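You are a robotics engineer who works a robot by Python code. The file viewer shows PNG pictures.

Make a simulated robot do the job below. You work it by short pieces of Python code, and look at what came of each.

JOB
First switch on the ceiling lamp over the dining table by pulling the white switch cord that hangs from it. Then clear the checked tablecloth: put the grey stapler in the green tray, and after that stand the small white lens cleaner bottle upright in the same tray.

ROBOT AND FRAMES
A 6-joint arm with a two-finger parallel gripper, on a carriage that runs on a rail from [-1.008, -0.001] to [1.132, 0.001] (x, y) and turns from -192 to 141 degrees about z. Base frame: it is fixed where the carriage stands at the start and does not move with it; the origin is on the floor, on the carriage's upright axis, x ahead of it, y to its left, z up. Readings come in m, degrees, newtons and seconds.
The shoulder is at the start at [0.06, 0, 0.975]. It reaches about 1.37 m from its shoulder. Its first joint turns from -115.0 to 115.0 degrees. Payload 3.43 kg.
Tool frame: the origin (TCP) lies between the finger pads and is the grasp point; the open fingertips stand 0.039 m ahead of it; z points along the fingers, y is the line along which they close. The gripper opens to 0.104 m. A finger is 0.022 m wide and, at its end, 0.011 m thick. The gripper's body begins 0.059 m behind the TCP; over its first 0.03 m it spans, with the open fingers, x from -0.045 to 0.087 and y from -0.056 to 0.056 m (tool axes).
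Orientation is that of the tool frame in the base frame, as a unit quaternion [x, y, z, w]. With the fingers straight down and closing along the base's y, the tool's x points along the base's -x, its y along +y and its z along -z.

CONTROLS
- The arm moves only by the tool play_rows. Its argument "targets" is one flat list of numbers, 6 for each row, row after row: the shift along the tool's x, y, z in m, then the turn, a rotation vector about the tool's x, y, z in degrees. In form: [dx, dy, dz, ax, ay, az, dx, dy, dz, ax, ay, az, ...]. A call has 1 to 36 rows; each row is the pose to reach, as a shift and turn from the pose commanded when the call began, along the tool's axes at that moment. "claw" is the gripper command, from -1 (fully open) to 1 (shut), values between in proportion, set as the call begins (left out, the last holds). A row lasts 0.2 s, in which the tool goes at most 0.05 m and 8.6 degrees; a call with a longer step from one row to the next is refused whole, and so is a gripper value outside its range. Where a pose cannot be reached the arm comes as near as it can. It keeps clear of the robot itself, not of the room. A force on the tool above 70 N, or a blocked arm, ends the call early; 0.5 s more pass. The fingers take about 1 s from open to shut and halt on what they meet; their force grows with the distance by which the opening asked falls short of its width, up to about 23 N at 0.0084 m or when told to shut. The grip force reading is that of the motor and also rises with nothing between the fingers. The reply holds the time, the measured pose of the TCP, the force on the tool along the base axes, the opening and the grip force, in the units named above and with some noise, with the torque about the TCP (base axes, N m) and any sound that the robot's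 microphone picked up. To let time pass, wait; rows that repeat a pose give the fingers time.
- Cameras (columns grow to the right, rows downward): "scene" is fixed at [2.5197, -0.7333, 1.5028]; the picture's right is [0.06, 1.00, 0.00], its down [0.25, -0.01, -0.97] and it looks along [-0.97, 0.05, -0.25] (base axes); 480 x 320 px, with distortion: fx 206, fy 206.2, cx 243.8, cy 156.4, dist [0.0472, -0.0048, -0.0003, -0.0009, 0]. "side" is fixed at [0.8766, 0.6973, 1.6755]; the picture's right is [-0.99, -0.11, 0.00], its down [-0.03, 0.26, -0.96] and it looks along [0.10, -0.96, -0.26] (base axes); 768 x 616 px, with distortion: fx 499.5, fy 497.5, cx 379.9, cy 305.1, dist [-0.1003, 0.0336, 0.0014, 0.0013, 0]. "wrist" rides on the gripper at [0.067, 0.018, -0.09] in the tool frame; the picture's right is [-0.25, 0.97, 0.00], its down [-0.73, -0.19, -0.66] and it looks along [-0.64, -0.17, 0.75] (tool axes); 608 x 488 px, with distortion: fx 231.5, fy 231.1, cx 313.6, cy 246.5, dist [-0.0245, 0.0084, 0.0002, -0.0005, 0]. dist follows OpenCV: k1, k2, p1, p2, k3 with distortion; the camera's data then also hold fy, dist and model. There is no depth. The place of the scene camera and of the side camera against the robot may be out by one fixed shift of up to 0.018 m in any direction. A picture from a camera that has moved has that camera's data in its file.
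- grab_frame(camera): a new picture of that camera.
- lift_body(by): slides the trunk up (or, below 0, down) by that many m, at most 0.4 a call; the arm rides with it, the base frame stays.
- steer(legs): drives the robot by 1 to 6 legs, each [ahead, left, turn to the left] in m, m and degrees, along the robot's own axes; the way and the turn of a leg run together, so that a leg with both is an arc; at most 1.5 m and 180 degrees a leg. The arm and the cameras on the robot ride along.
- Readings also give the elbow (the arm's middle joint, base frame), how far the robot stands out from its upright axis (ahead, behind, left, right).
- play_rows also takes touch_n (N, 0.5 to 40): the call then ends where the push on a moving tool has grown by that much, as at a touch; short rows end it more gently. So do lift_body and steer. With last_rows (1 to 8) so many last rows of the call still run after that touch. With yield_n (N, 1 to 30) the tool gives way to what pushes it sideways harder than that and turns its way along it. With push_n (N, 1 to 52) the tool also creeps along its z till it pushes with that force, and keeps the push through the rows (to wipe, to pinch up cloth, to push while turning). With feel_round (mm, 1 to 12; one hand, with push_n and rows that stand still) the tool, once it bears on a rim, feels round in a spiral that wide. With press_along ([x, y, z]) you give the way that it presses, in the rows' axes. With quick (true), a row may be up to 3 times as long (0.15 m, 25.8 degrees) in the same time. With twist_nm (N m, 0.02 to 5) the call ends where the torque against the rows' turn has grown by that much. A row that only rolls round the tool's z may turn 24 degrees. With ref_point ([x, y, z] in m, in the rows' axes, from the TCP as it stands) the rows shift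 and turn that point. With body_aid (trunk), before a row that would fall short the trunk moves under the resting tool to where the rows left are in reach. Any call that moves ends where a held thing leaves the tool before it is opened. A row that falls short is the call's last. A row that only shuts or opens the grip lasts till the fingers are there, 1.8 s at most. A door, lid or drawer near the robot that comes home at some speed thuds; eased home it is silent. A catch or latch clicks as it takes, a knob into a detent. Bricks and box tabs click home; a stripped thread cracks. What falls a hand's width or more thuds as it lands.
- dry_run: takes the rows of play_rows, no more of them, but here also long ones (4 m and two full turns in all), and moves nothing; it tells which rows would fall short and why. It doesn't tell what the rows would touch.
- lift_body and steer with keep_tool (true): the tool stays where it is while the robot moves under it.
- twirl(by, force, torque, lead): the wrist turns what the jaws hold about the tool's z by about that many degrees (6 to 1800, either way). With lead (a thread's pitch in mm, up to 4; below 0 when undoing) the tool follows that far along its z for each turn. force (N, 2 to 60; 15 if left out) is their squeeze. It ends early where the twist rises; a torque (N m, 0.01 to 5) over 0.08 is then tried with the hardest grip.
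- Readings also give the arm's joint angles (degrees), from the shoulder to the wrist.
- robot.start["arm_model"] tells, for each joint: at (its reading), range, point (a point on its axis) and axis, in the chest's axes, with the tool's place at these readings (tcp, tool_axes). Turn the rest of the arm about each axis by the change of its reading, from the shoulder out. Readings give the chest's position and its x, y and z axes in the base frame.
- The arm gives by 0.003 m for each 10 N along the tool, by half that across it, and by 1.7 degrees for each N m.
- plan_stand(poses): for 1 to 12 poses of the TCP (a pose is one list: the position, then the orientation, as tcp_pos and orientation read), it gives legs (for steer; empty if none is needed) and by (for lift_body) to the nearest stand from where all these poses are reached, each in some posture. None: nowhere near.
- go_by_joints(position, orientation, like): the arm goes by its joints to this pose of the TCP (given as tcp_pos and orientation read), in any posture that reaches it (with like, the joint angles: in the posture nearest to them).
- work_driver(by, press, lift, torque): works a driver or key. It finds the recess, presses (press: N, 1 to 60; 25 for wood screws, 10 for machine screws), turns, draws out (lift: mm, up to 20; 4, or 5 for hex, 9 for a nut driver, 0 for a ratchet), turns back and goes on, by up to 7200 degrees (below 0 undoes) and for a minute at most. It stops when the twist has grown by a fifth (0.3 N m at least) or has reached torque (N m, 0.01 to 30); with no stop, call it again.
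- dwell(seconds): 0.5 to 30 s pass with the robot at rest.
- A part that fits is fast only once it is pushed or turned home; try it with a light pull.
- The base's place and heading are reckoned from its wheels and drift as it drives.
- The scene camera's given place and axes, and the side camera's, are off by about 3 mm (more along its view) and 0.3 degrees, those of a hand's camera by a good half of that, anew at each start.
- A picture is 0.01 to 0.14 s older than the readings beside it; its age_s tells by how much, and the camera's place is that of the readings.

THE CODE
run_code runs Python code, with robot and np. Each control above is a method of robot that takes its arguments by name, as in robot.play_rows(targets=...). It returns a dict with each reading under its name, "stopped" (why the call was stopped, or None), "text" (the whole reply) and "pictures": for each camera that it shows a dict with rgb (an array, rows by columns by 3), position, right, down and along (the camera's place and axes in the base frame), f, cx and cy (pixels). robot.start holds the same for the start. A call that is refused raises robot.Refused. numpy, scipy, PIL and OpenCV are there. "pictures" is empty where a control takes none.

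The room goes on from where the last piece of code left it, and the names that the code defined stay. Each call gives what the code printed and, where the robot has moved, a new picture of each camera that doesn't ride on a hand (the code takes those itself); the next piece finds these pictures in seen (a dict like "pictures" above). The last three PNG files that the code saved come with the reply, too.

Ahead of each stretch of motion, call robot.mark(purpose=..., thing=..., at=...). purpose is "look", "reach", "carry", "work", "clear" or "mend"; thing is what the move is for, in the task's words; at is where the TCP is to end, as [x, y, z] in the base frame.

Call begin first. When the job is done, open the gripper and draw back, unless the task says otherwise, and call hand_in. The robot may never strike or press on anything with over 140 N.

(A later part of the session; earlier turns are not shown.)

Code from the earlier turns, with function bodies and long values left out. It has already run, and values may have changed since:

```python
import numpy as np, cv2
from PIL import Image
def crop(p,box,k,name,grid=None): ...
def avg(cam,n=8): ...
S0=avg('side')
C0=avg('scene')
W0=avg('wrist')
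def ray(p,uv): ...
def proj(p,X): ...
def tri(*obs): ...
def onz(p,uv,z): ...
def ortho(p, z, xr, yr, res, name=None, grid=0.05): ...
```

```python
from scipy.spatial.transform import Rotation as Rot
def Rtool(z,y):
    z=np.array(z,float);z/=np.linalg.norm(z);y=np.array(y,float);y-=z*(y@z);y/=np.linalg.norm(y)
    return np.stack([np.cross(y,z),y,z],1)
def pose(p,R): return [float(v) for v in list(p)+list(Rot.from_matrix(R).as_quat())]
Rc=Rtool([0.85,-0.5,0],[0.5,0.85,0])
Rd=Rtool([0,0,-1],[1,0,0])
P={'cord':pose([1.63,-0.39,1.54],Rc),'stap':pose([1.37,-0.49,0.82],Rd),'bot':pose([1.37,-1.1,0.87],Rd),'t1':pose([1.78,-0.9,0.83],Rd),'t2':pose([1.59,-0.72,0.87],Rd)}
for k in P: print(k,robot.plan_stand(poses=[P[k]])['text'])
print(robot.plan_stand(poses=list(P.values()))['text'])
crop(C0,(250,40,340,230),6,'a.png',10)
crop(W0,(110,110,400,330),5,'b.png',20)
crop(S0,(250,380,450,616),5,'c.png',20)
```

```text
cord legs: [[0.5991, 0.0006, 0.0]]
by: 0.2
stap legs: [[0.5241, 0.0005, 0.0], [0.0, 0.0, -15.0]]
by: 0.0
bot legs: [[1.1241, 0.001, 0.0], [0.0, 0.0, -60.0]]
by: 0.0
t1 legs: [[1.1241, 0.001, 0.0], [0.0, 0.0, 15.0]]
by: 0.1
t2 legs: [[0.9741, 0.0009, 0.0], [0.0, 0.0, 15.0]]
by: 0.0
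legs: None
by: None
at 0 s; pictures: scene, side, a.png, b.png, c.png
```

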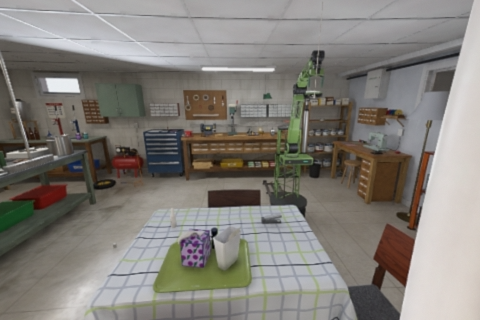

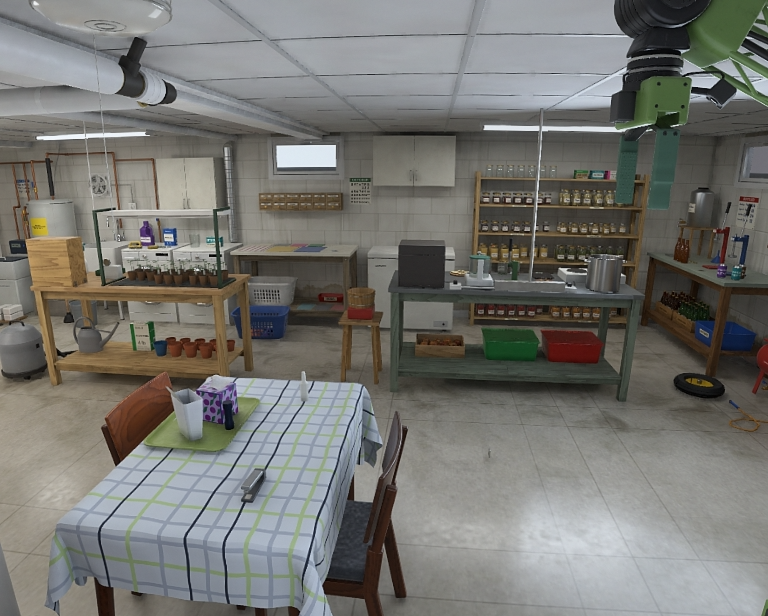

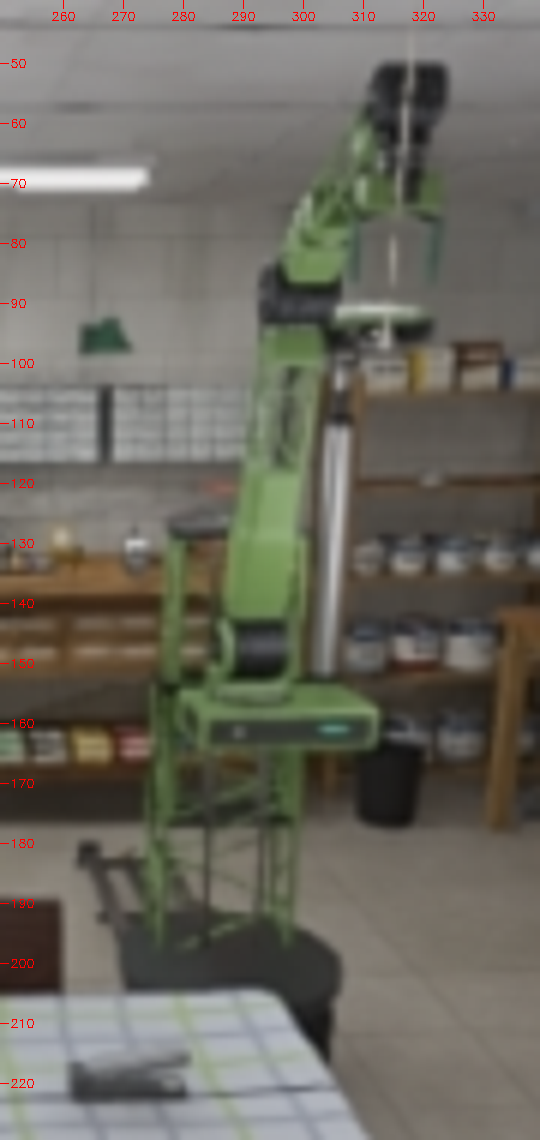

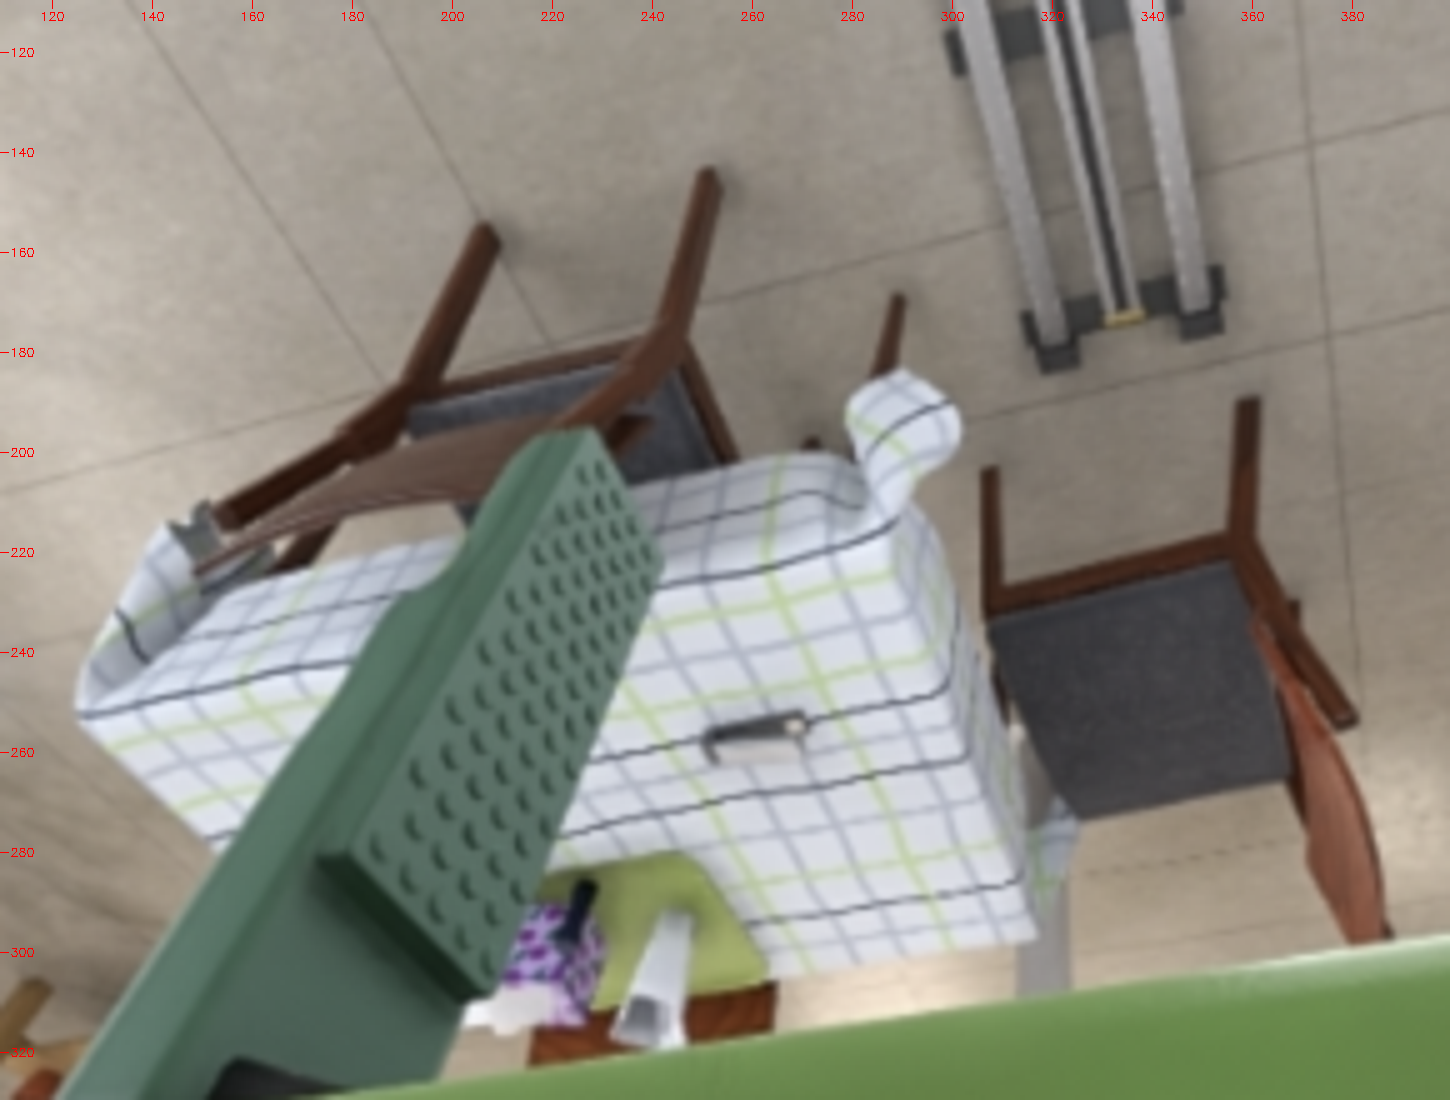

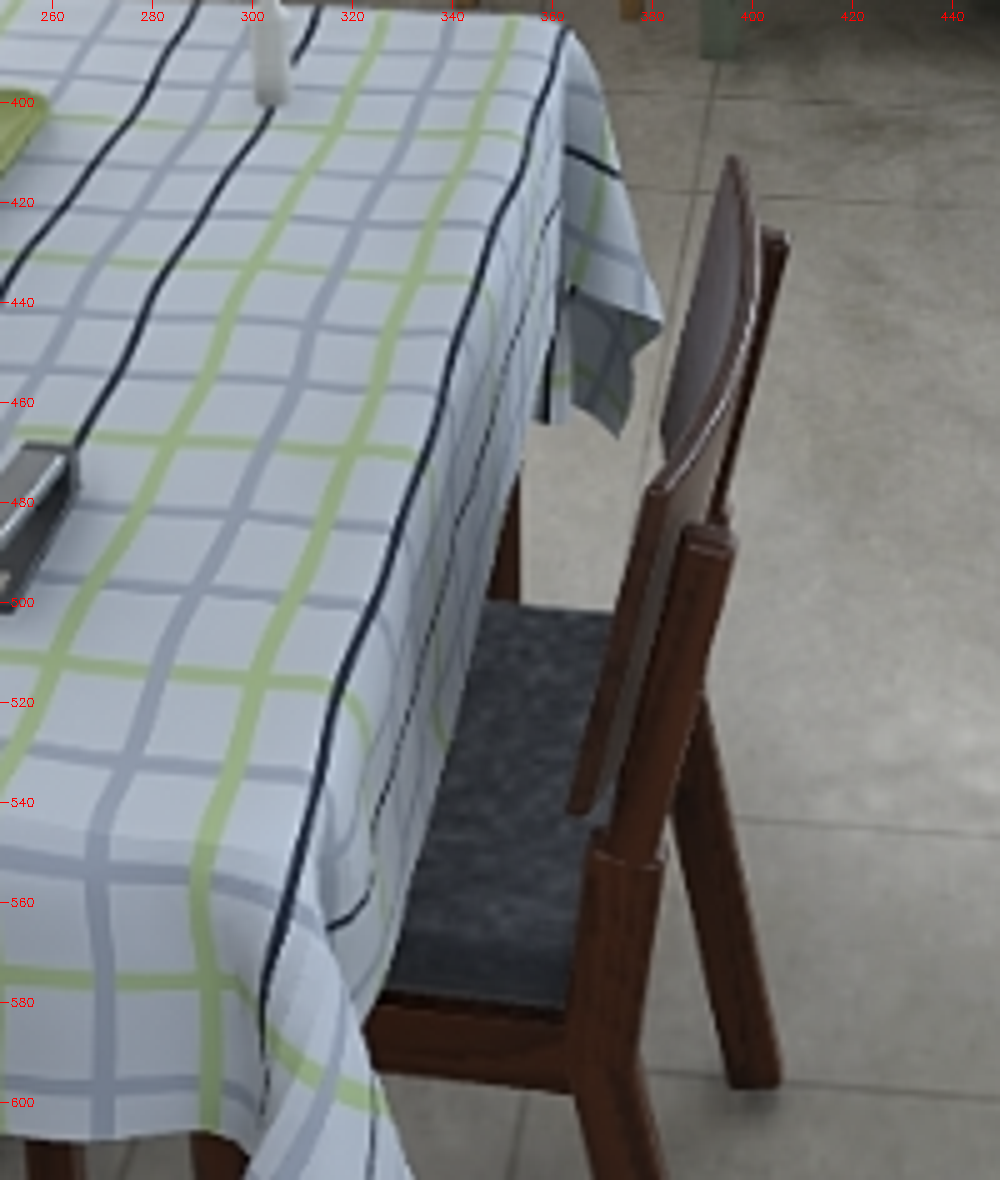

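```python
from scipy.optimize import least_squares
from scipy.spatial.transform import Slerp
AM=robot.start['arm_model']
def fk(q,ch,full=False):
    cp,cR=ch
    R=np.eye(3);t=np.zeros(3);pts=[]
    for i in range(7):
        ax=np.array(AM['axis'][i]);p=np.array(AM['point'][i])
        pts.append(cp+cR@(R@p+t))
        if np.linalg.norm(ax)<.5: continue
        Ri=Rot.from_rotvec(ax/np.linalg.norm(ax)*np.radians(q[i]-AM['at'][i])).as_matrix()
        t=t+R@(p-Ri@p);R=R@Ri
    p=cp+cR@(R@np.array(AM['tcp'])+t);Rt=cR@R@np.array(AM['tool_axes']).T
    return (p,Rt,np.array(pts)) if full else (p,Rt)
def chest(x,h,z=0.9758): return (np.array([x,0.001,z]),Rot.from_euler('z',h,degrees=True).as_matrix())
def chest_of(r): return (np.array(r['chest position']),np.array(r['chest axes']).T)
def ik(p,R,ch,q0):
    idx=[0,1,3,4,5,6]
    def f(v):
        q=np.zeros(7);q[idx]=v;pp,RR=fk(q,ch)
        return np.r_[pp-np.array(p),0.3*Rot.from_matrix(RR@R.T).as_rotvec()]
    s=least_squares(f,np.array(q0,float)[idx]);q=np.zeros(7);q[idx]=s.x
    return q.round(1),round(float(np.linalg.norm(s.fun)),4)
def az(a): return np.array([np.cos(np.radians(a)),np.sin(np.radians(a)),0])
o,d=ray(S0,(104.5,25.5)); 
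for dist in (1.1,1.2,1.3): print('lamp',(o+d*dist).round(3))
ch=chest(0.72,-38)
cord=np.array([1.63,-0.39,1.55]);Rc=Rtool(az(-22),az(68))
for b in (0.13,0.015): print(ik(cord-b*az(-22),Rc,ch,[-10,10,0,90,0,-15,0]))
print(ik([1.37,-0.49,0.82],Rd,ch,[0,40,0,90,0,40,0]))
ch2=chest(1.12,-55)
for p in ([1.77,-0.93,0.83],[1.77,-0.93,1.05],[1.37,-1.1,0.87],[1.37,-1.1,1.05]): print(ik(p,Rd,ch2,[0,60,0,50,0,60,0]))
# pads in the tool frame
Rs=Rot.from_quat(robot.start['orientation']).as_matrix();ps=np.array(robot.start['tcp_pos'])
for uv,y in (((227,196),-.052),((242,221),-.052),((179,281),-.052),((208,308),-.052),((403.5,153),.052),((404,184),.052),((465,226),.052),((456,268),.052)):
    o,d=ray(W0,uv);o=Rs.T@(o-ps);d=Rs.T@d;print(uv,(o+d*(y-o[1])/d[1]).round(4))
```

```text
lamp [ 1.469 -0.191  1.939]
lamp [ 1.523 -0.272  1.963]
lamp [ 1.577 -0.353  1.987]
(array([-15.5,   7.6,   0. , 101.1,  -1.5, -18.7,   1.5]), 0.0)
(array([-15.6,  17. ,   0. ,  87.7,  -1.6, -14.7,   1.6]), 0.0)
(array([ -1. ,  44.8,   0. , 110.3,  -0. ,  24.8,  53. ]), 0.0)
(array([ 0.1, 65.6,  0. , 52.4,  0. , 62.1, 34.9]), 0.0)
(array([ 0.1, 58.8,  0. , 40.6,  0. , 80.6, 34.9]), 0.0)
(array([23.4, 63.6,  0. , 51.9,  0. , 64.5, 11.6]), 0.0)
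(array([23.4, 58.5,  0. , 41.3,  0. , 80.2, 11.6]), 0.0)
(227, 196) [ 0.0104 -0.052   0.0405]
(242, 221) [-0.0102 -0.052   0.0417]
(179, 281) [ 0.0103 -0.052  -0.029 ]
(208, 308) [-0.0107 -0.052  -0.028 ]
(403.5, 153) [0.0154 0.052  0.0274]
(404, 184) [-0.0017  0.052   0.027 ]
(465, 226) [ 0.0153  0.052  -0.0344]
(456, 268) [-0.0036  0.052  -0.0343]
at 0 s; pictures: none, as the robot has not moved
```

```python
robot.mark(purpose='reach',thing='white switch cord',at=[1.2,-0.36,1.68])
r=robot.steer(legs=[[0.693,0.24,-37.8]])
print(r['text'])
W1=avg('wrist',4)
crop(W1,(0,0,608,488),2,'a.png',50)
```

```text
time_s: 4.3
tcp_pos: [1.1955, -0.3557, 1.6752]
orientation: [0.326, 0.946, 0.0, 0.001]
contact_force: [-0.1, -0.3, -0.6]
torque: [0.05, 0.01, -0.03]
gripper_width: 0.1039
grip_force: 0.1
joint angles: [-1.7, 8.2, 0.0, 56.5, 0.0, 115.2, 1.7]
elbow: [0.8744, -0.1204, 1.6549]
trunk travel left (down, up): [-0.59, 0.4]
robot x, y, heading: [0.7176, 0.003, -38.0]
stands out: [0.654, 1.619, 0.506, 1.309]
chest position: [0.7131, 0.0012, 0.9755]
chest axes: [[0.7881, -0.6155, 0.0], [0.6155, 0.7881, 0.0001], [-0.0001, -0.0001, 1.0]]
at 4 s; pictures: scene, side, a.png
```

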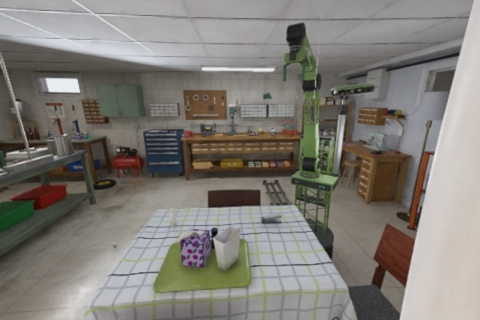

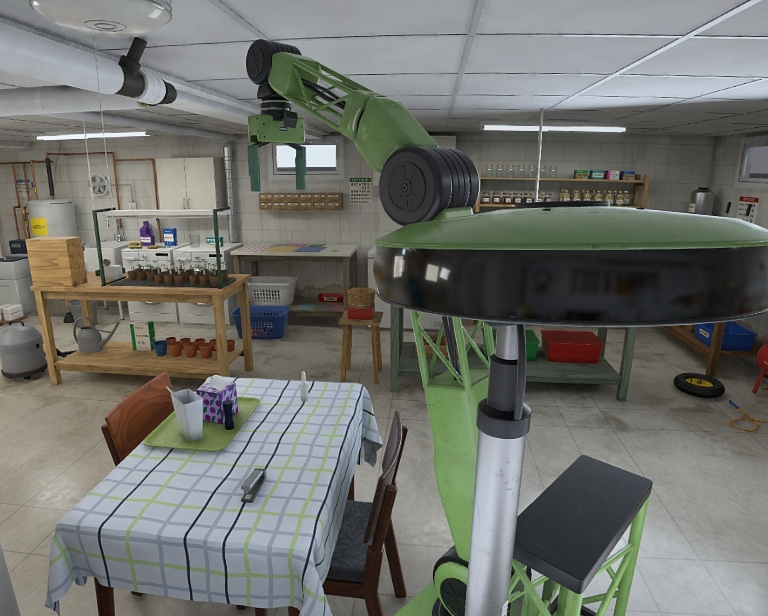

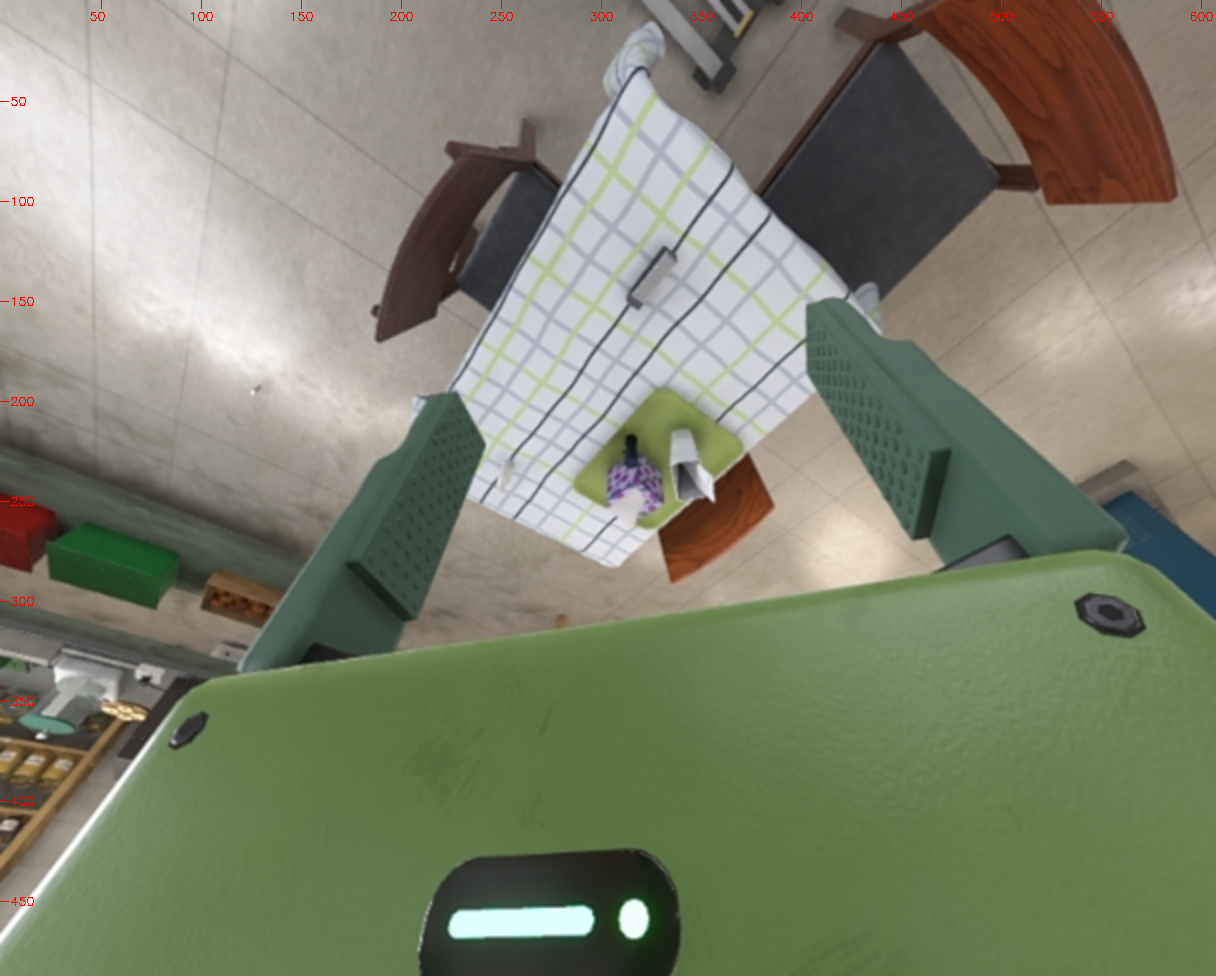

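```python
S1=avg('side',6);C1=avg('scene',8)
def cur(r): return np.array(r['tcp_pos']),Rot.from_quat(r['orientation']).as_matrix()
def tips(r):
    p,R=cur(r);w=r['gripper_width']/2
    return np.array([p+R@np.array([x,s*(w+t),0.039]) for s in (-1,1) for x in (-.011,.011) for t in (0,.011)])
def cropm(p,box,k,name,pts=(),grid=10):
    crop(p,box,k,name,grid);a=np.array(Image.open(name))
    for u,v in (proj(p,pts) if len(pts) else []):
        cv2.circle(a,(int((u-box[0]+.5)*k),int((v-box[1]+.5)*k)),2,(255,0,255),-1)
    Image.fromarray(a).save(name)
cropm(S1,(235,130,320,200),12,'a.png',tips(r),5)
cropm(C1,(270,50,335,110),16,'b.png',tips(r),5)
ortho(W1,0.78,(1.25,1.95),(-1.2,-0.38),0.0008,'c.png');
```

```text
at 4 s; pictures: a.png, b.png, c.png
```

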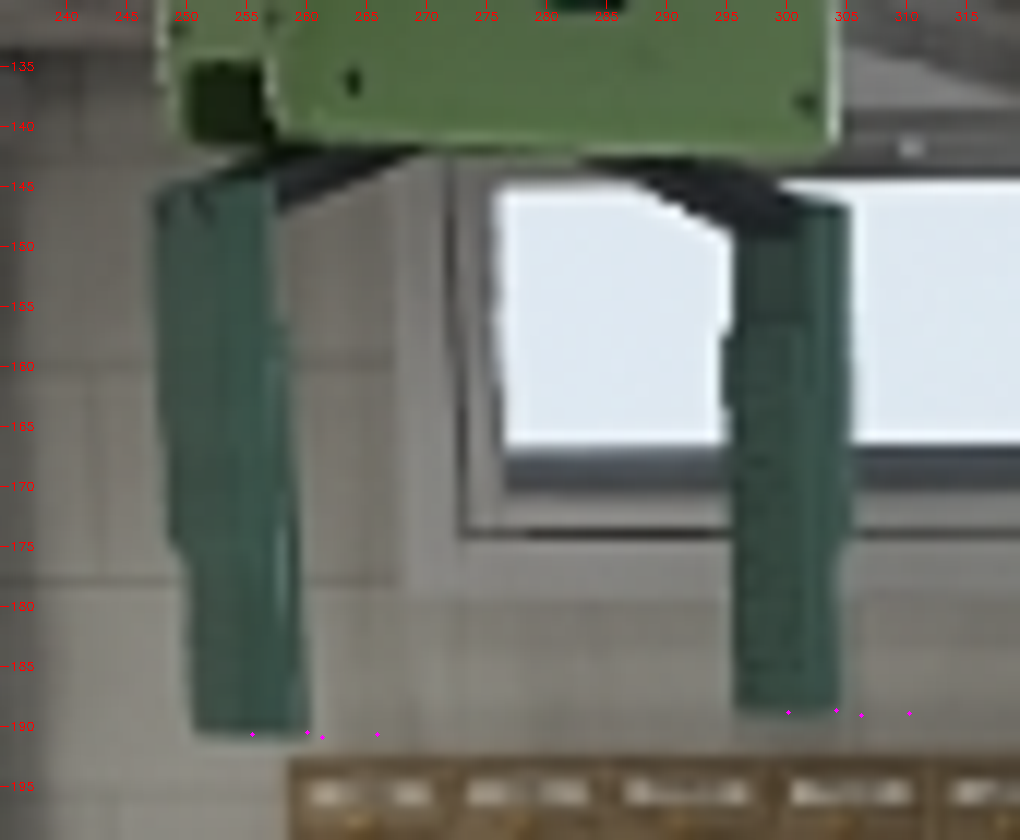

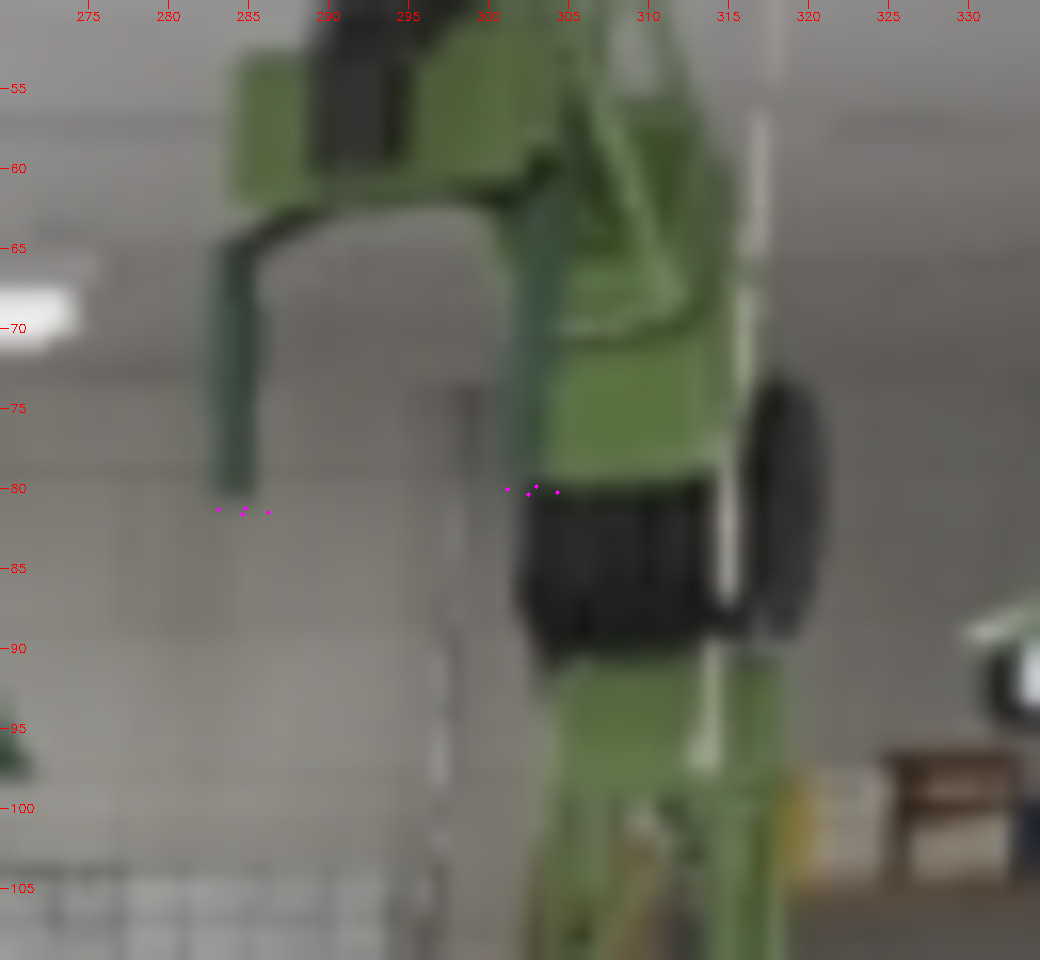

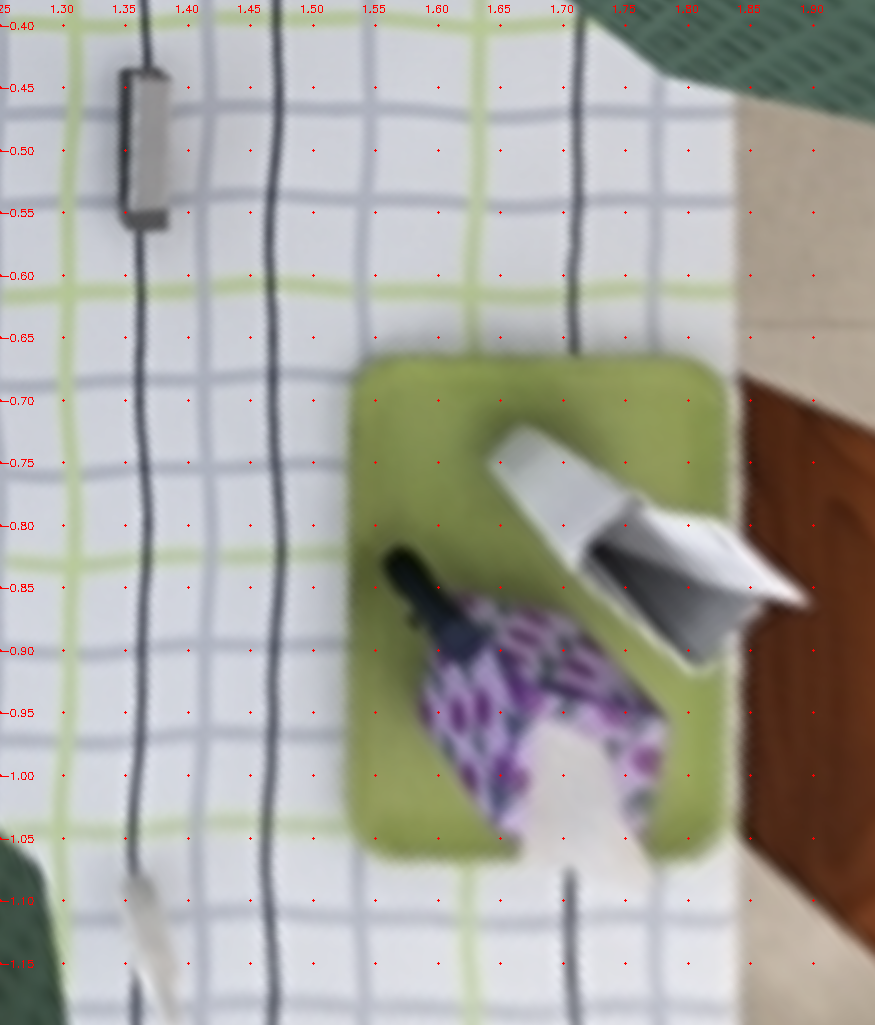

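```python
ch=chest_of(r)
cord=np.array([1.622,-0.389,1.54]);dc=az(-22.3);Rc=Rtool(dc,az(67.7))
pre=cord-0.10*dc
q1,e=ik(pre,Rc,ch,[-15,10,0,95,0,-18,0]);print(q1,e)
q0=np.array(r['joint angles'])
for s in np.linspace(0,1,7):
    p,R,pts=fk(q0+(q1-q0)*s,ch,True);print((p+0.039*R[:,2]).round(3),pts[5].round(3))
robot.mark(purpose='reach',thing='white switch cord',at=list(pre))
pp=pose(pre,Rc)
r=robot.go_by_joints(position=pp[:3],orientation=pp[3:],like=[float(v) for v in q1])
print(r['text'])
W2=avg('wrist',4);S2=avg('side',4);C2=avg('scene',6)
cropm(W2,(0,0,608,488),2,'a.png',[[1.622,-0.389,z] for z in (1.524,1.55,1.6)],50)
cropm(S2,(95,200,215,270),9,'b.png',tips(r),10)
cropm(C2,(290,65,345,125),16,'c.png',tips(r),5)
```

```text
[-15.7  10.1   0.   99.    0.1 -19.1  -0.1] 0.0
[ 1.196 -0.356  1.637] [ 1.196 -0.356  1.89 ]
[ 1.289 -0.392  1.592] [ 1.234 -0.355  1.837]
[ 1.376 -0.415  1.56 ] [ 1.268 -0.348  1.78 ]
[ 1.451 -0.423  1.541] [ 1.294 -0.335  1.721]
[ 1.51  -0.417  1.534] [ 1.314 -0.318  1.66 ]
[ 1.549 -0.397  1.534] [ 1.327 -0.295  1.6  ]
[ 1.565 -0.366  1.54 ] [ 1.331 -0.27   1.54 ]
time_s: 9.8
tcp_pos: [1.5298, -0.3496, 1.54]
orientation: [0.137, 0.695, -0.135, 0.693]
contact_force: [0.6, -0.5, -0.2]
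torque: [0.03, 0.01, 0.0]
gripper_width: 0.1039
grip_force: 0.2
joint angles: [-15.8, 10.1, 0.0, 98.9, 0.4, -18.9, -0.3]
elbow: [0.915, -0.1008, 1.6453]
trunk travel left (down, up): [-0.59, 0.4]
robot x, y, heading: [0.7179, 0.003, -38.0]
stands out: [0.915, 1.619, 0.506, 1.309]
chest position: [0.7134, 0.0013, 0.9755]
chest axes: [[0.7881, -0.6156, 0.0001], [0.6156, 0.7881, 0.0], [-0.0001, 0.0001, 1.0]]
at 10 s; pictures: scene, side, a.png, b.png, c.png
```

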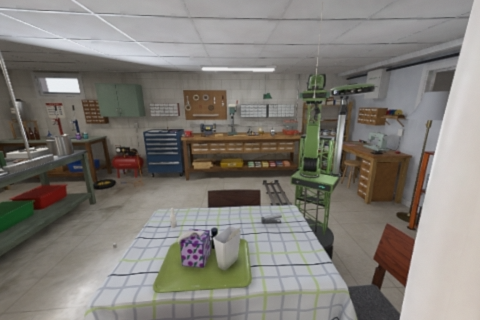

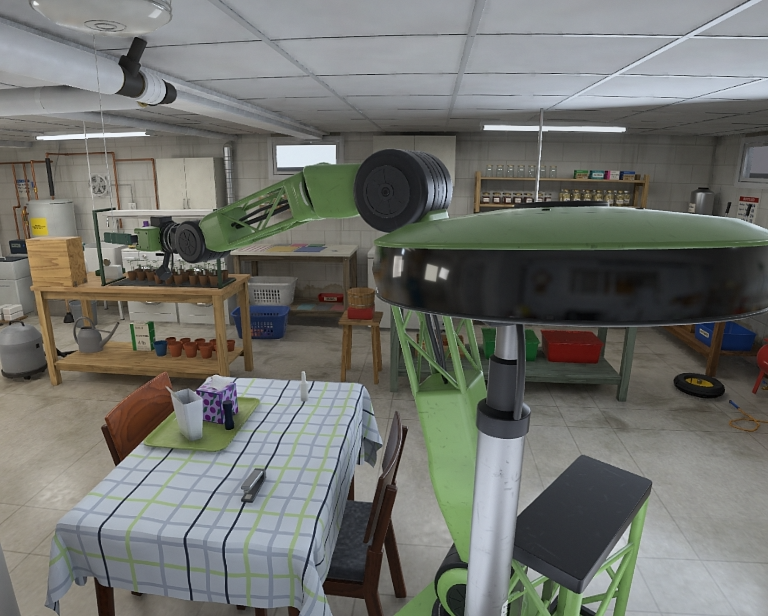

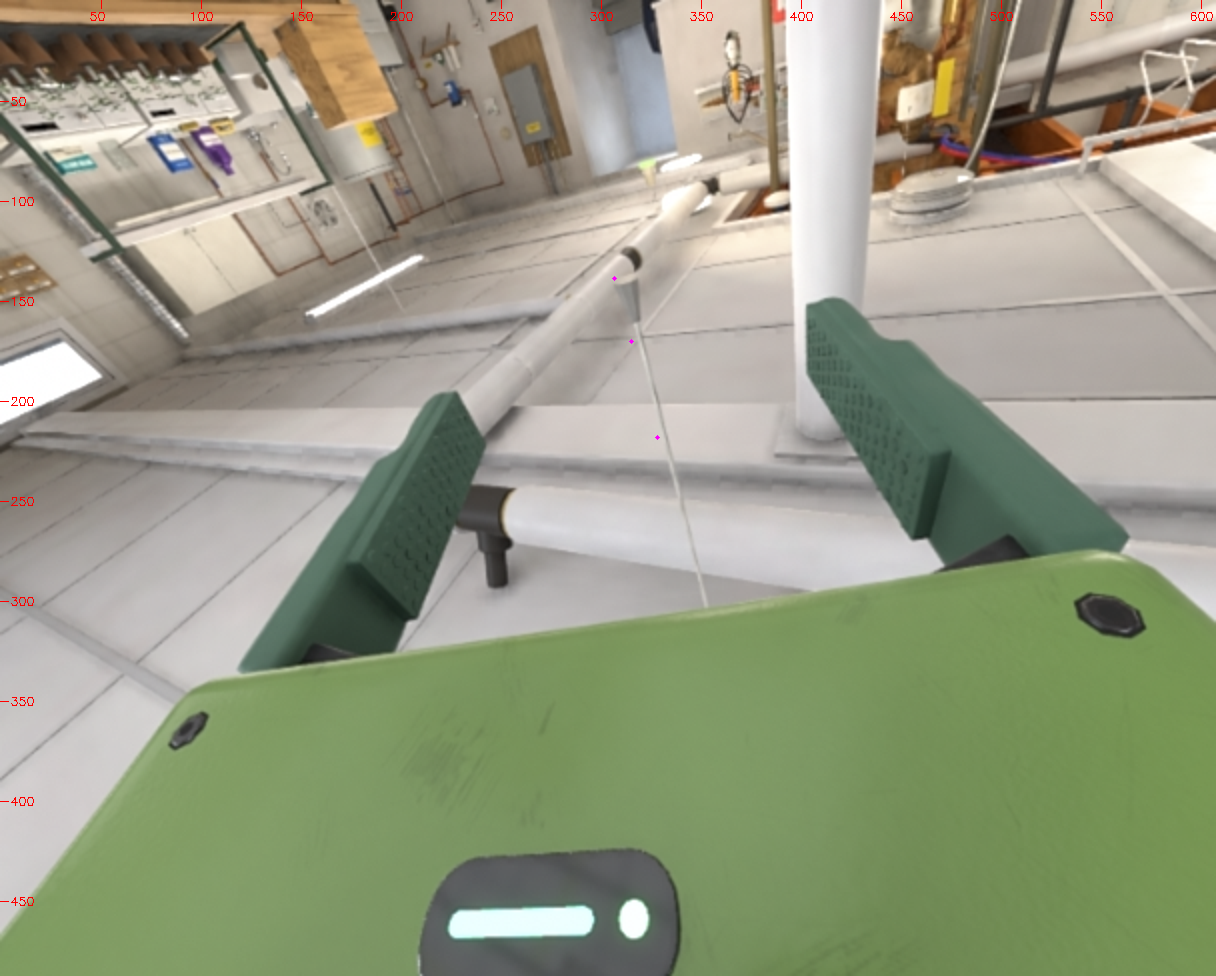

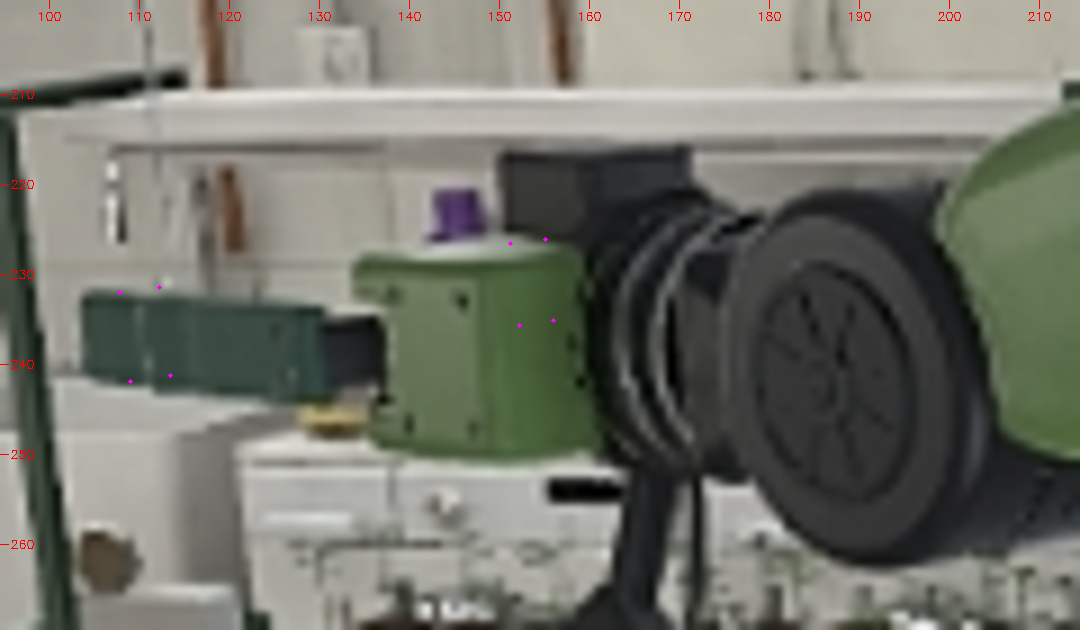

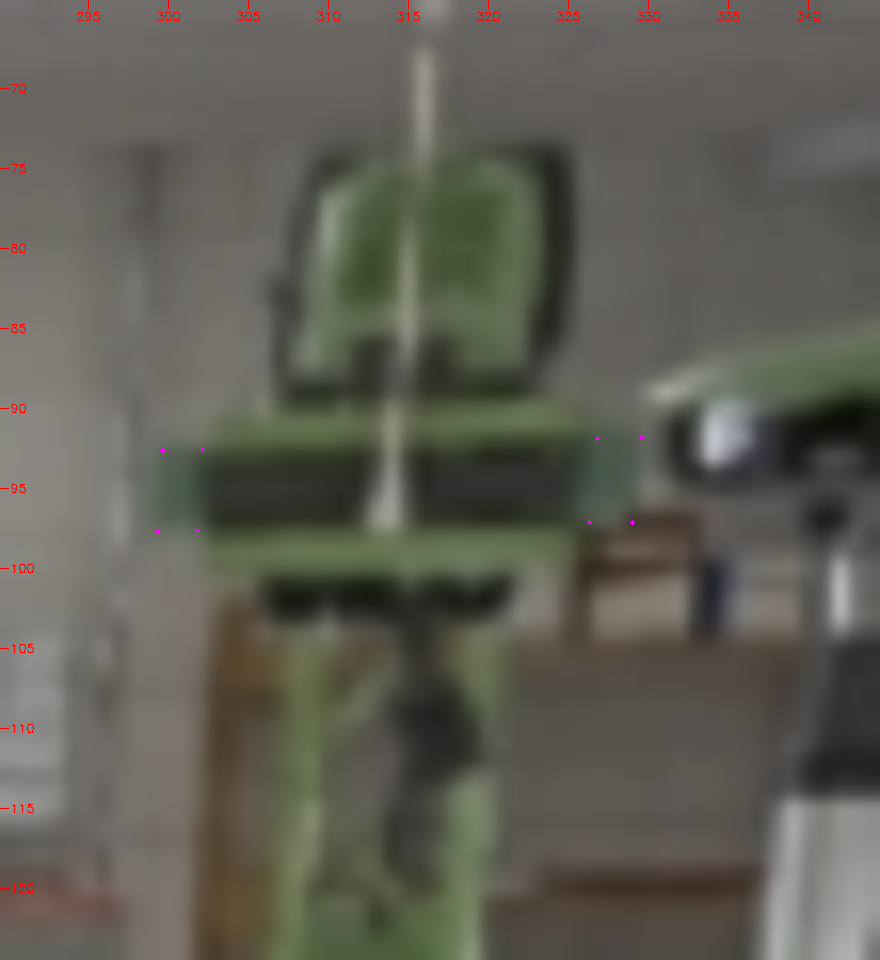

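```python
def rows_of(r,poses):
    p0,R0=cur(r);out=[]
    for p,R in poses:
        out+=list(R0.T@(np.array(p)-p0))+list(np.degrees(Rot.from_matrix(R0.T@R).as_rotvec()))
    return [float(v) for v in out]
def line(r,p1,R1=None,n=6):
    p0,R0=cur(r);R1=R0 if R1 is None else R1
    sl=Slerp([0,1],Rot.from_matrix([R0,R1]));s=(1-np.cos(np.pi*np.arange(1,n+1)/n))/2
    return [(p0+(np.array(p1)-p0)*t,sl(min(t,1)).as_matrix()) for t in s]
bell=np.array([1.6228,-0.387,1.536])
g=bell-0.015*dc
robot.mark(purpose='reach',thing='white switch cord',at=list(g))
r=robot.play_rows(targets=rows_of(r,line(r,g,Rc,6)),claw=0.35)
print(r['text'])
W3=avg('wrist',3)
cropm(W3,(200,130,400,320),5,'a.png',[bell+[0,0,z] for z in (-.01,0,.01)],20)
```

```text
time_s: 11.5
tcp_pos: [1.6078, -0.3825, 1.5365]
orientation: [0.135, 0.692, -0.139, 0.695]
contact_force: [-0.4, -0.7, -0.2]
torque: [0.01, 0.03, 0.0]
gripper_width: 0.0332
grip_force: 0.2
joint angles: [-15.8, 17.1, 0.0, 89.3, 0.4, -16.7, -0.6]
elbow: [0.9871, -0.1301, 1.6212]
joints allow a turn about the tool's z of: [170.0, -170.0]
trunk travel left (down, up): [-0.59, 0.4]
robot x, y, heading: [0.7178, 0.003, -38.0]
stands out: [0.975, 1.619, 0.506, 1.309]
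chest position: [0.7134, 0.0013, 0.9755]
chest axes: [[0.7881, -0.6156, 0.0001], [0.6156, 0.7881, 0.0], [-0.0001, 0.0, 1.0]]
at 11 s; pictures: scene, side, a.png
```

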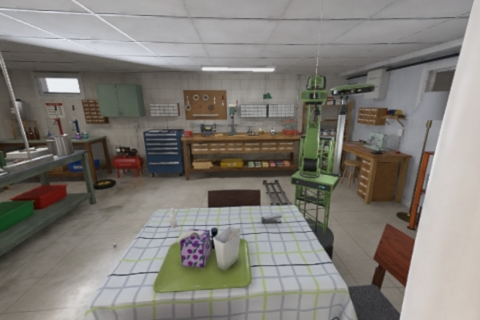

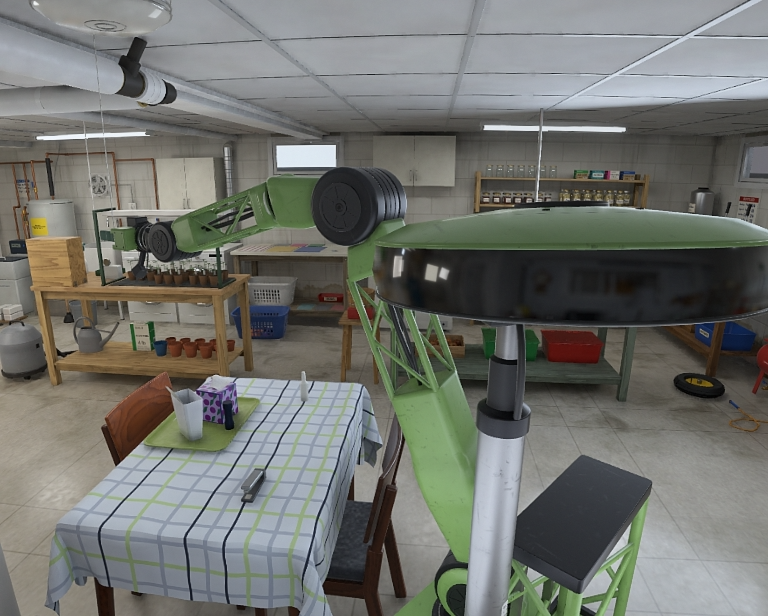

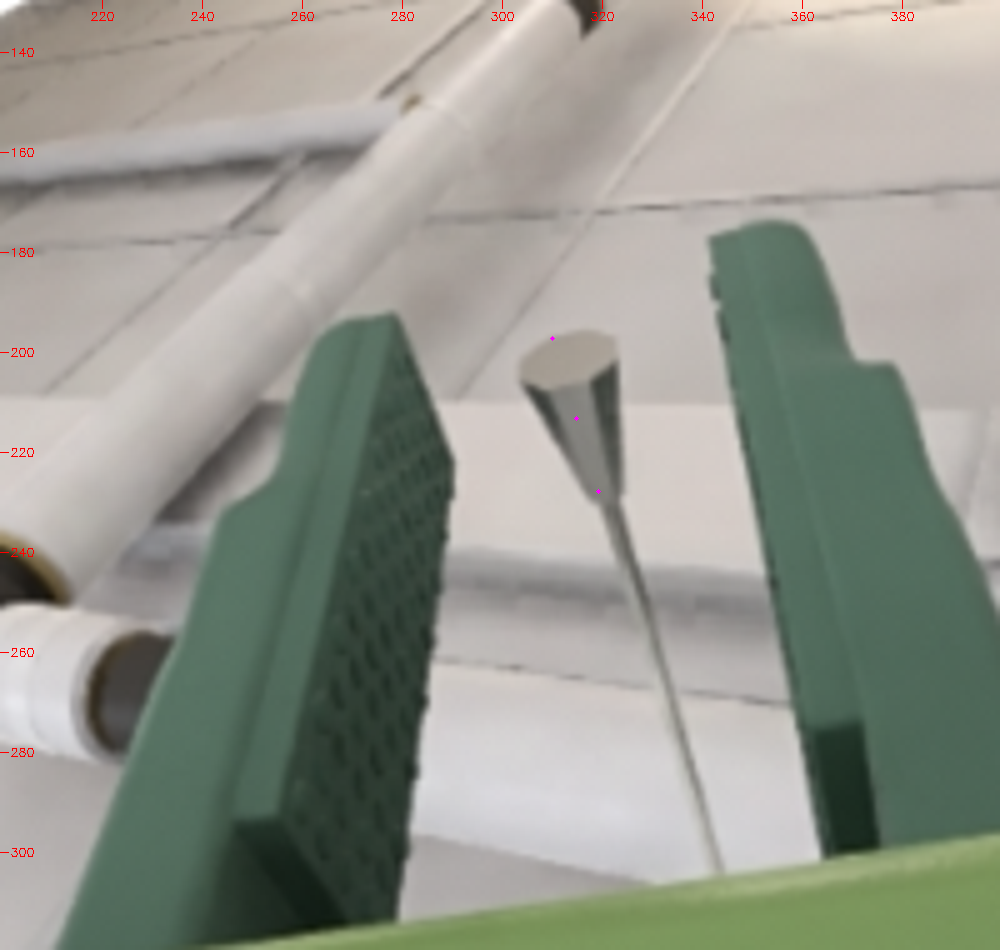

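```python
print(tri((W3,(313.5,201.7)),(W2,(312.5,138))),tri((W3,(321.7,229)),(W2,(318.3,160))))
r=robot.play_rows(targets=[0]*6,claw=1)
print(r['gripper_width'],r['grip_force'],r['contact_force'],r['stopped'])
if r['gripper_width']>0.002:
    p0,R0=cur(r)
    robot.mark(purpose='work',thing='white switch cord',at=list(p0-[0,0,0.04]))
    r=robot.play_rows(targets=rows_of(r,[(p0-[0,0,0.0025*i],R0) for i in range(1,17)]),touch_n=12)
print(r['text'])
W4=avg('wrist',1)
cropm(W4,(200,130,400,320),4,'a.png',[],20)
```

```text
(array([ 1.6105, -0.3784,  1.5207]), [0.0001, 0.0001]) (array([ 1.612 , -0.3791,  1.5376]), [0.0002, 0.0002])
0.0092 22.7 [4.3, 3.8, 0.9] None
time_s: 15.4
tcp_pos: [1.6097, -0.3797, 1.5125]
orientation: [0.135, 0.691, -0.138, 0.697]
contact_force: [4.1, 2.4, 4.6]
torque: [0.04, -0.06, -0.02]
gripper_width: 0.0092
grip_force: 22.7
joint angles: [-15.9, 17.6, 0.0, 91.6, 0.6, -19.7, -0.7]
elbow: [0.995, -0.1306, 1.6175]
joints allow a turn about the tool's z of: [170.0, -170.0]
trunk travel left (down, up): [-0.59, 0.4]
robot x, y, heading: [0.7178, 0.003, -38.0]
stands out: [0.967, 1.619, 0.506, 1.309]
chest position: [0.7136, 0.0021, 0.9753]
chest axes: [[0.7879, -0.6158, 0.0001], [0.6158, 0.7879, -0.0002], [0.0, 0.0003, 1.0]]
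heard: click
stopped in row 13: the force on the tool changed by as much as was asked; the commanded pose now lies on the row's line, as far along as the tool got
at 15 s; pictures: scene, side, a.png
```

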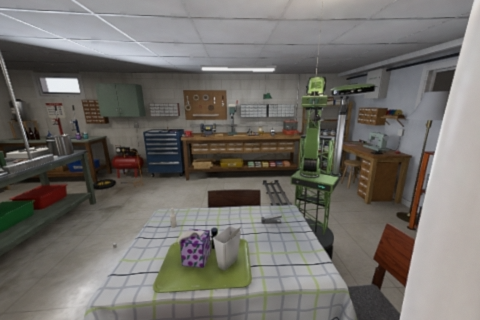

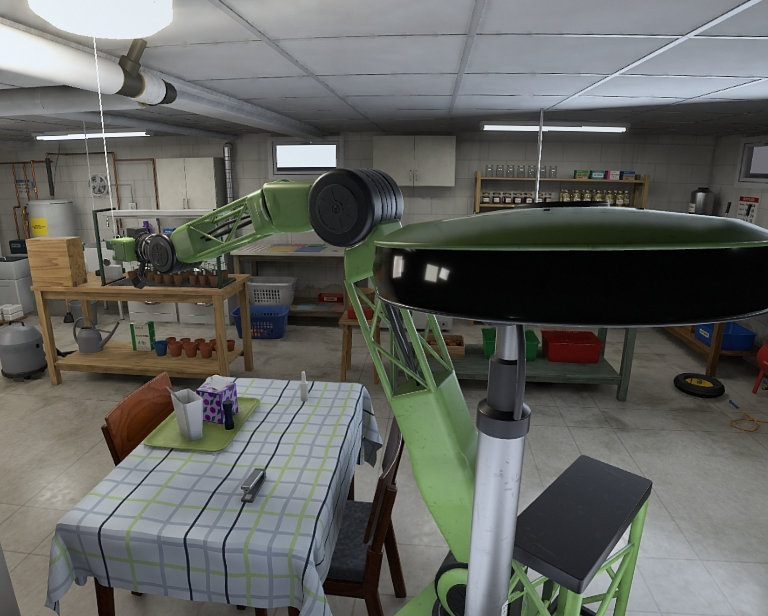

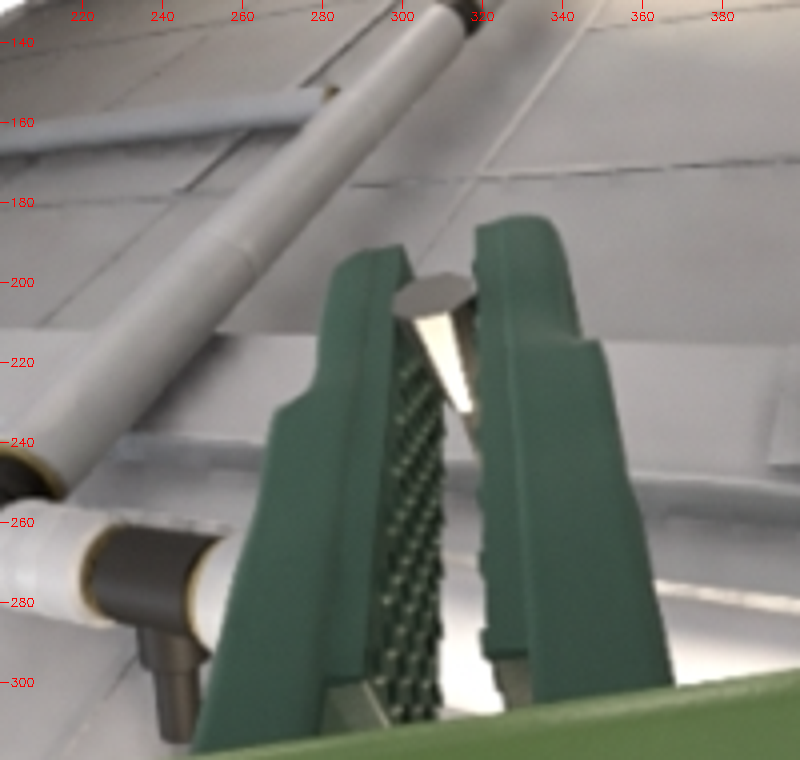

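```python
robot.mark(purpose='clear',thing='white switch cord',at=[1.6085,-0.3815,1.5355])
r=robot.play_rows(targets=rows_of(r,line(r,[1.6085,-0.3815,1.5355],None,4)))
print(r['contact_force'],r['stopped'],[l for l in r['text'].split('\n') if 'heard' in l])
r=robot.play_rows(targets=[0]*6,claw=-0.35)
print(r['text'])
ch=chest_of(r)
pre=np.array([1.361,-0.495,0.94])
q1,e=ik(pre,Rd,ch,[0,35,0,105,0,35,50]);print(q1,e)
q0=np.array(r['joint angles'])
for s in (0,.02,.04,.06,.1,.15,.2,.3,.5,.75,1):
    p,R,pts=fk(q0+(q1-q0)*s,ch,True);print(s,p.round(3),'bell in tool',(R.T@(np.array([1.615,-0.381,1.52])-p)).round(3))
W5=avg('wrist',1)
cropm(W5,(150,100,450,350),3,'a.png',[],20)
```

```text
[5.7, 8.9, 1.6] None []
time_s: 18.9
tcp_pos: [1.6099, -0.3814, 1.5345]
orientation: [0.137, 0.692, -0.138, 0.695]
contact_force: [-0.9, -0.4, -0.2]
mean force: [0.01, -0.01, -0.16]
torque: [0.0, 0.0, -0.02]
gripper_width: 0.07
grip_force: 0.1
joint angles: [-15.9, 17.3, 0.0, 89.3, 0.8, -16.9, -0.8]
elbow: [0.9913, -0.1304, 1.6207]
joints allow a turn about the tool's z of: [170.0, -170.0]
trunk travel left (down, up): [-0.59, 0.4]
robot x, y, heading: [0.7179, 0.003, -38.0]
stands out: [0.987, 1.619, 0.506, 1.309]
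chest position: [0.7136, 0.0018, 0.9754]
chest axes: [[0.788, -0.6156, 0.0], [0.6156, 0.788, 0.0], [0.0, -0.0001, 1.0]]
[ -0.5  36.7   0.  107.5  -0.   35.7  52.5] 0.0
0 [ 1.611 -0.381  1.534] bell in tool [0.014 0.002 0.003]
0.02 [ 1.612 -0.387  1.52 ] bell in tool [0.    0.007 0.   ]
0.04 [ 1.613 -0.393  1.506] bell in tool [-0.014  0.012 -0.003]
0.06 [ 1.613 -0.398  1.491] bell in tool [-0.027  0.018 -0.008]
0.1 [ 1.613 -0.409  1.462] bell in tool [-0.053  0.031 -0.018]
0.15 [ 1.611 -0.422  1.427] bell in tool [-0.082  0.05  -0.034]
0.2 [ 1.607 -0.434  1.391] bell in tool [-0.107  0.071 -0.054]
0.3 [ 1.595 -0.455  1.321] bell in tool [-0.144  0.119 -0.103]
0.5 [ 1.549 -0.487  1.189] bell in tool [-0.158  0.217 -0.23 ]
0.75 [ 1.465 -0.503  1.048] bell in tool [-0.064  0.293 -0.413]
1 [ 1.361 -0.496  0.94 ] bell in tool [ 0.114  0.255 -0.579]
at 19 s; pictures: scene, side, a.png
```

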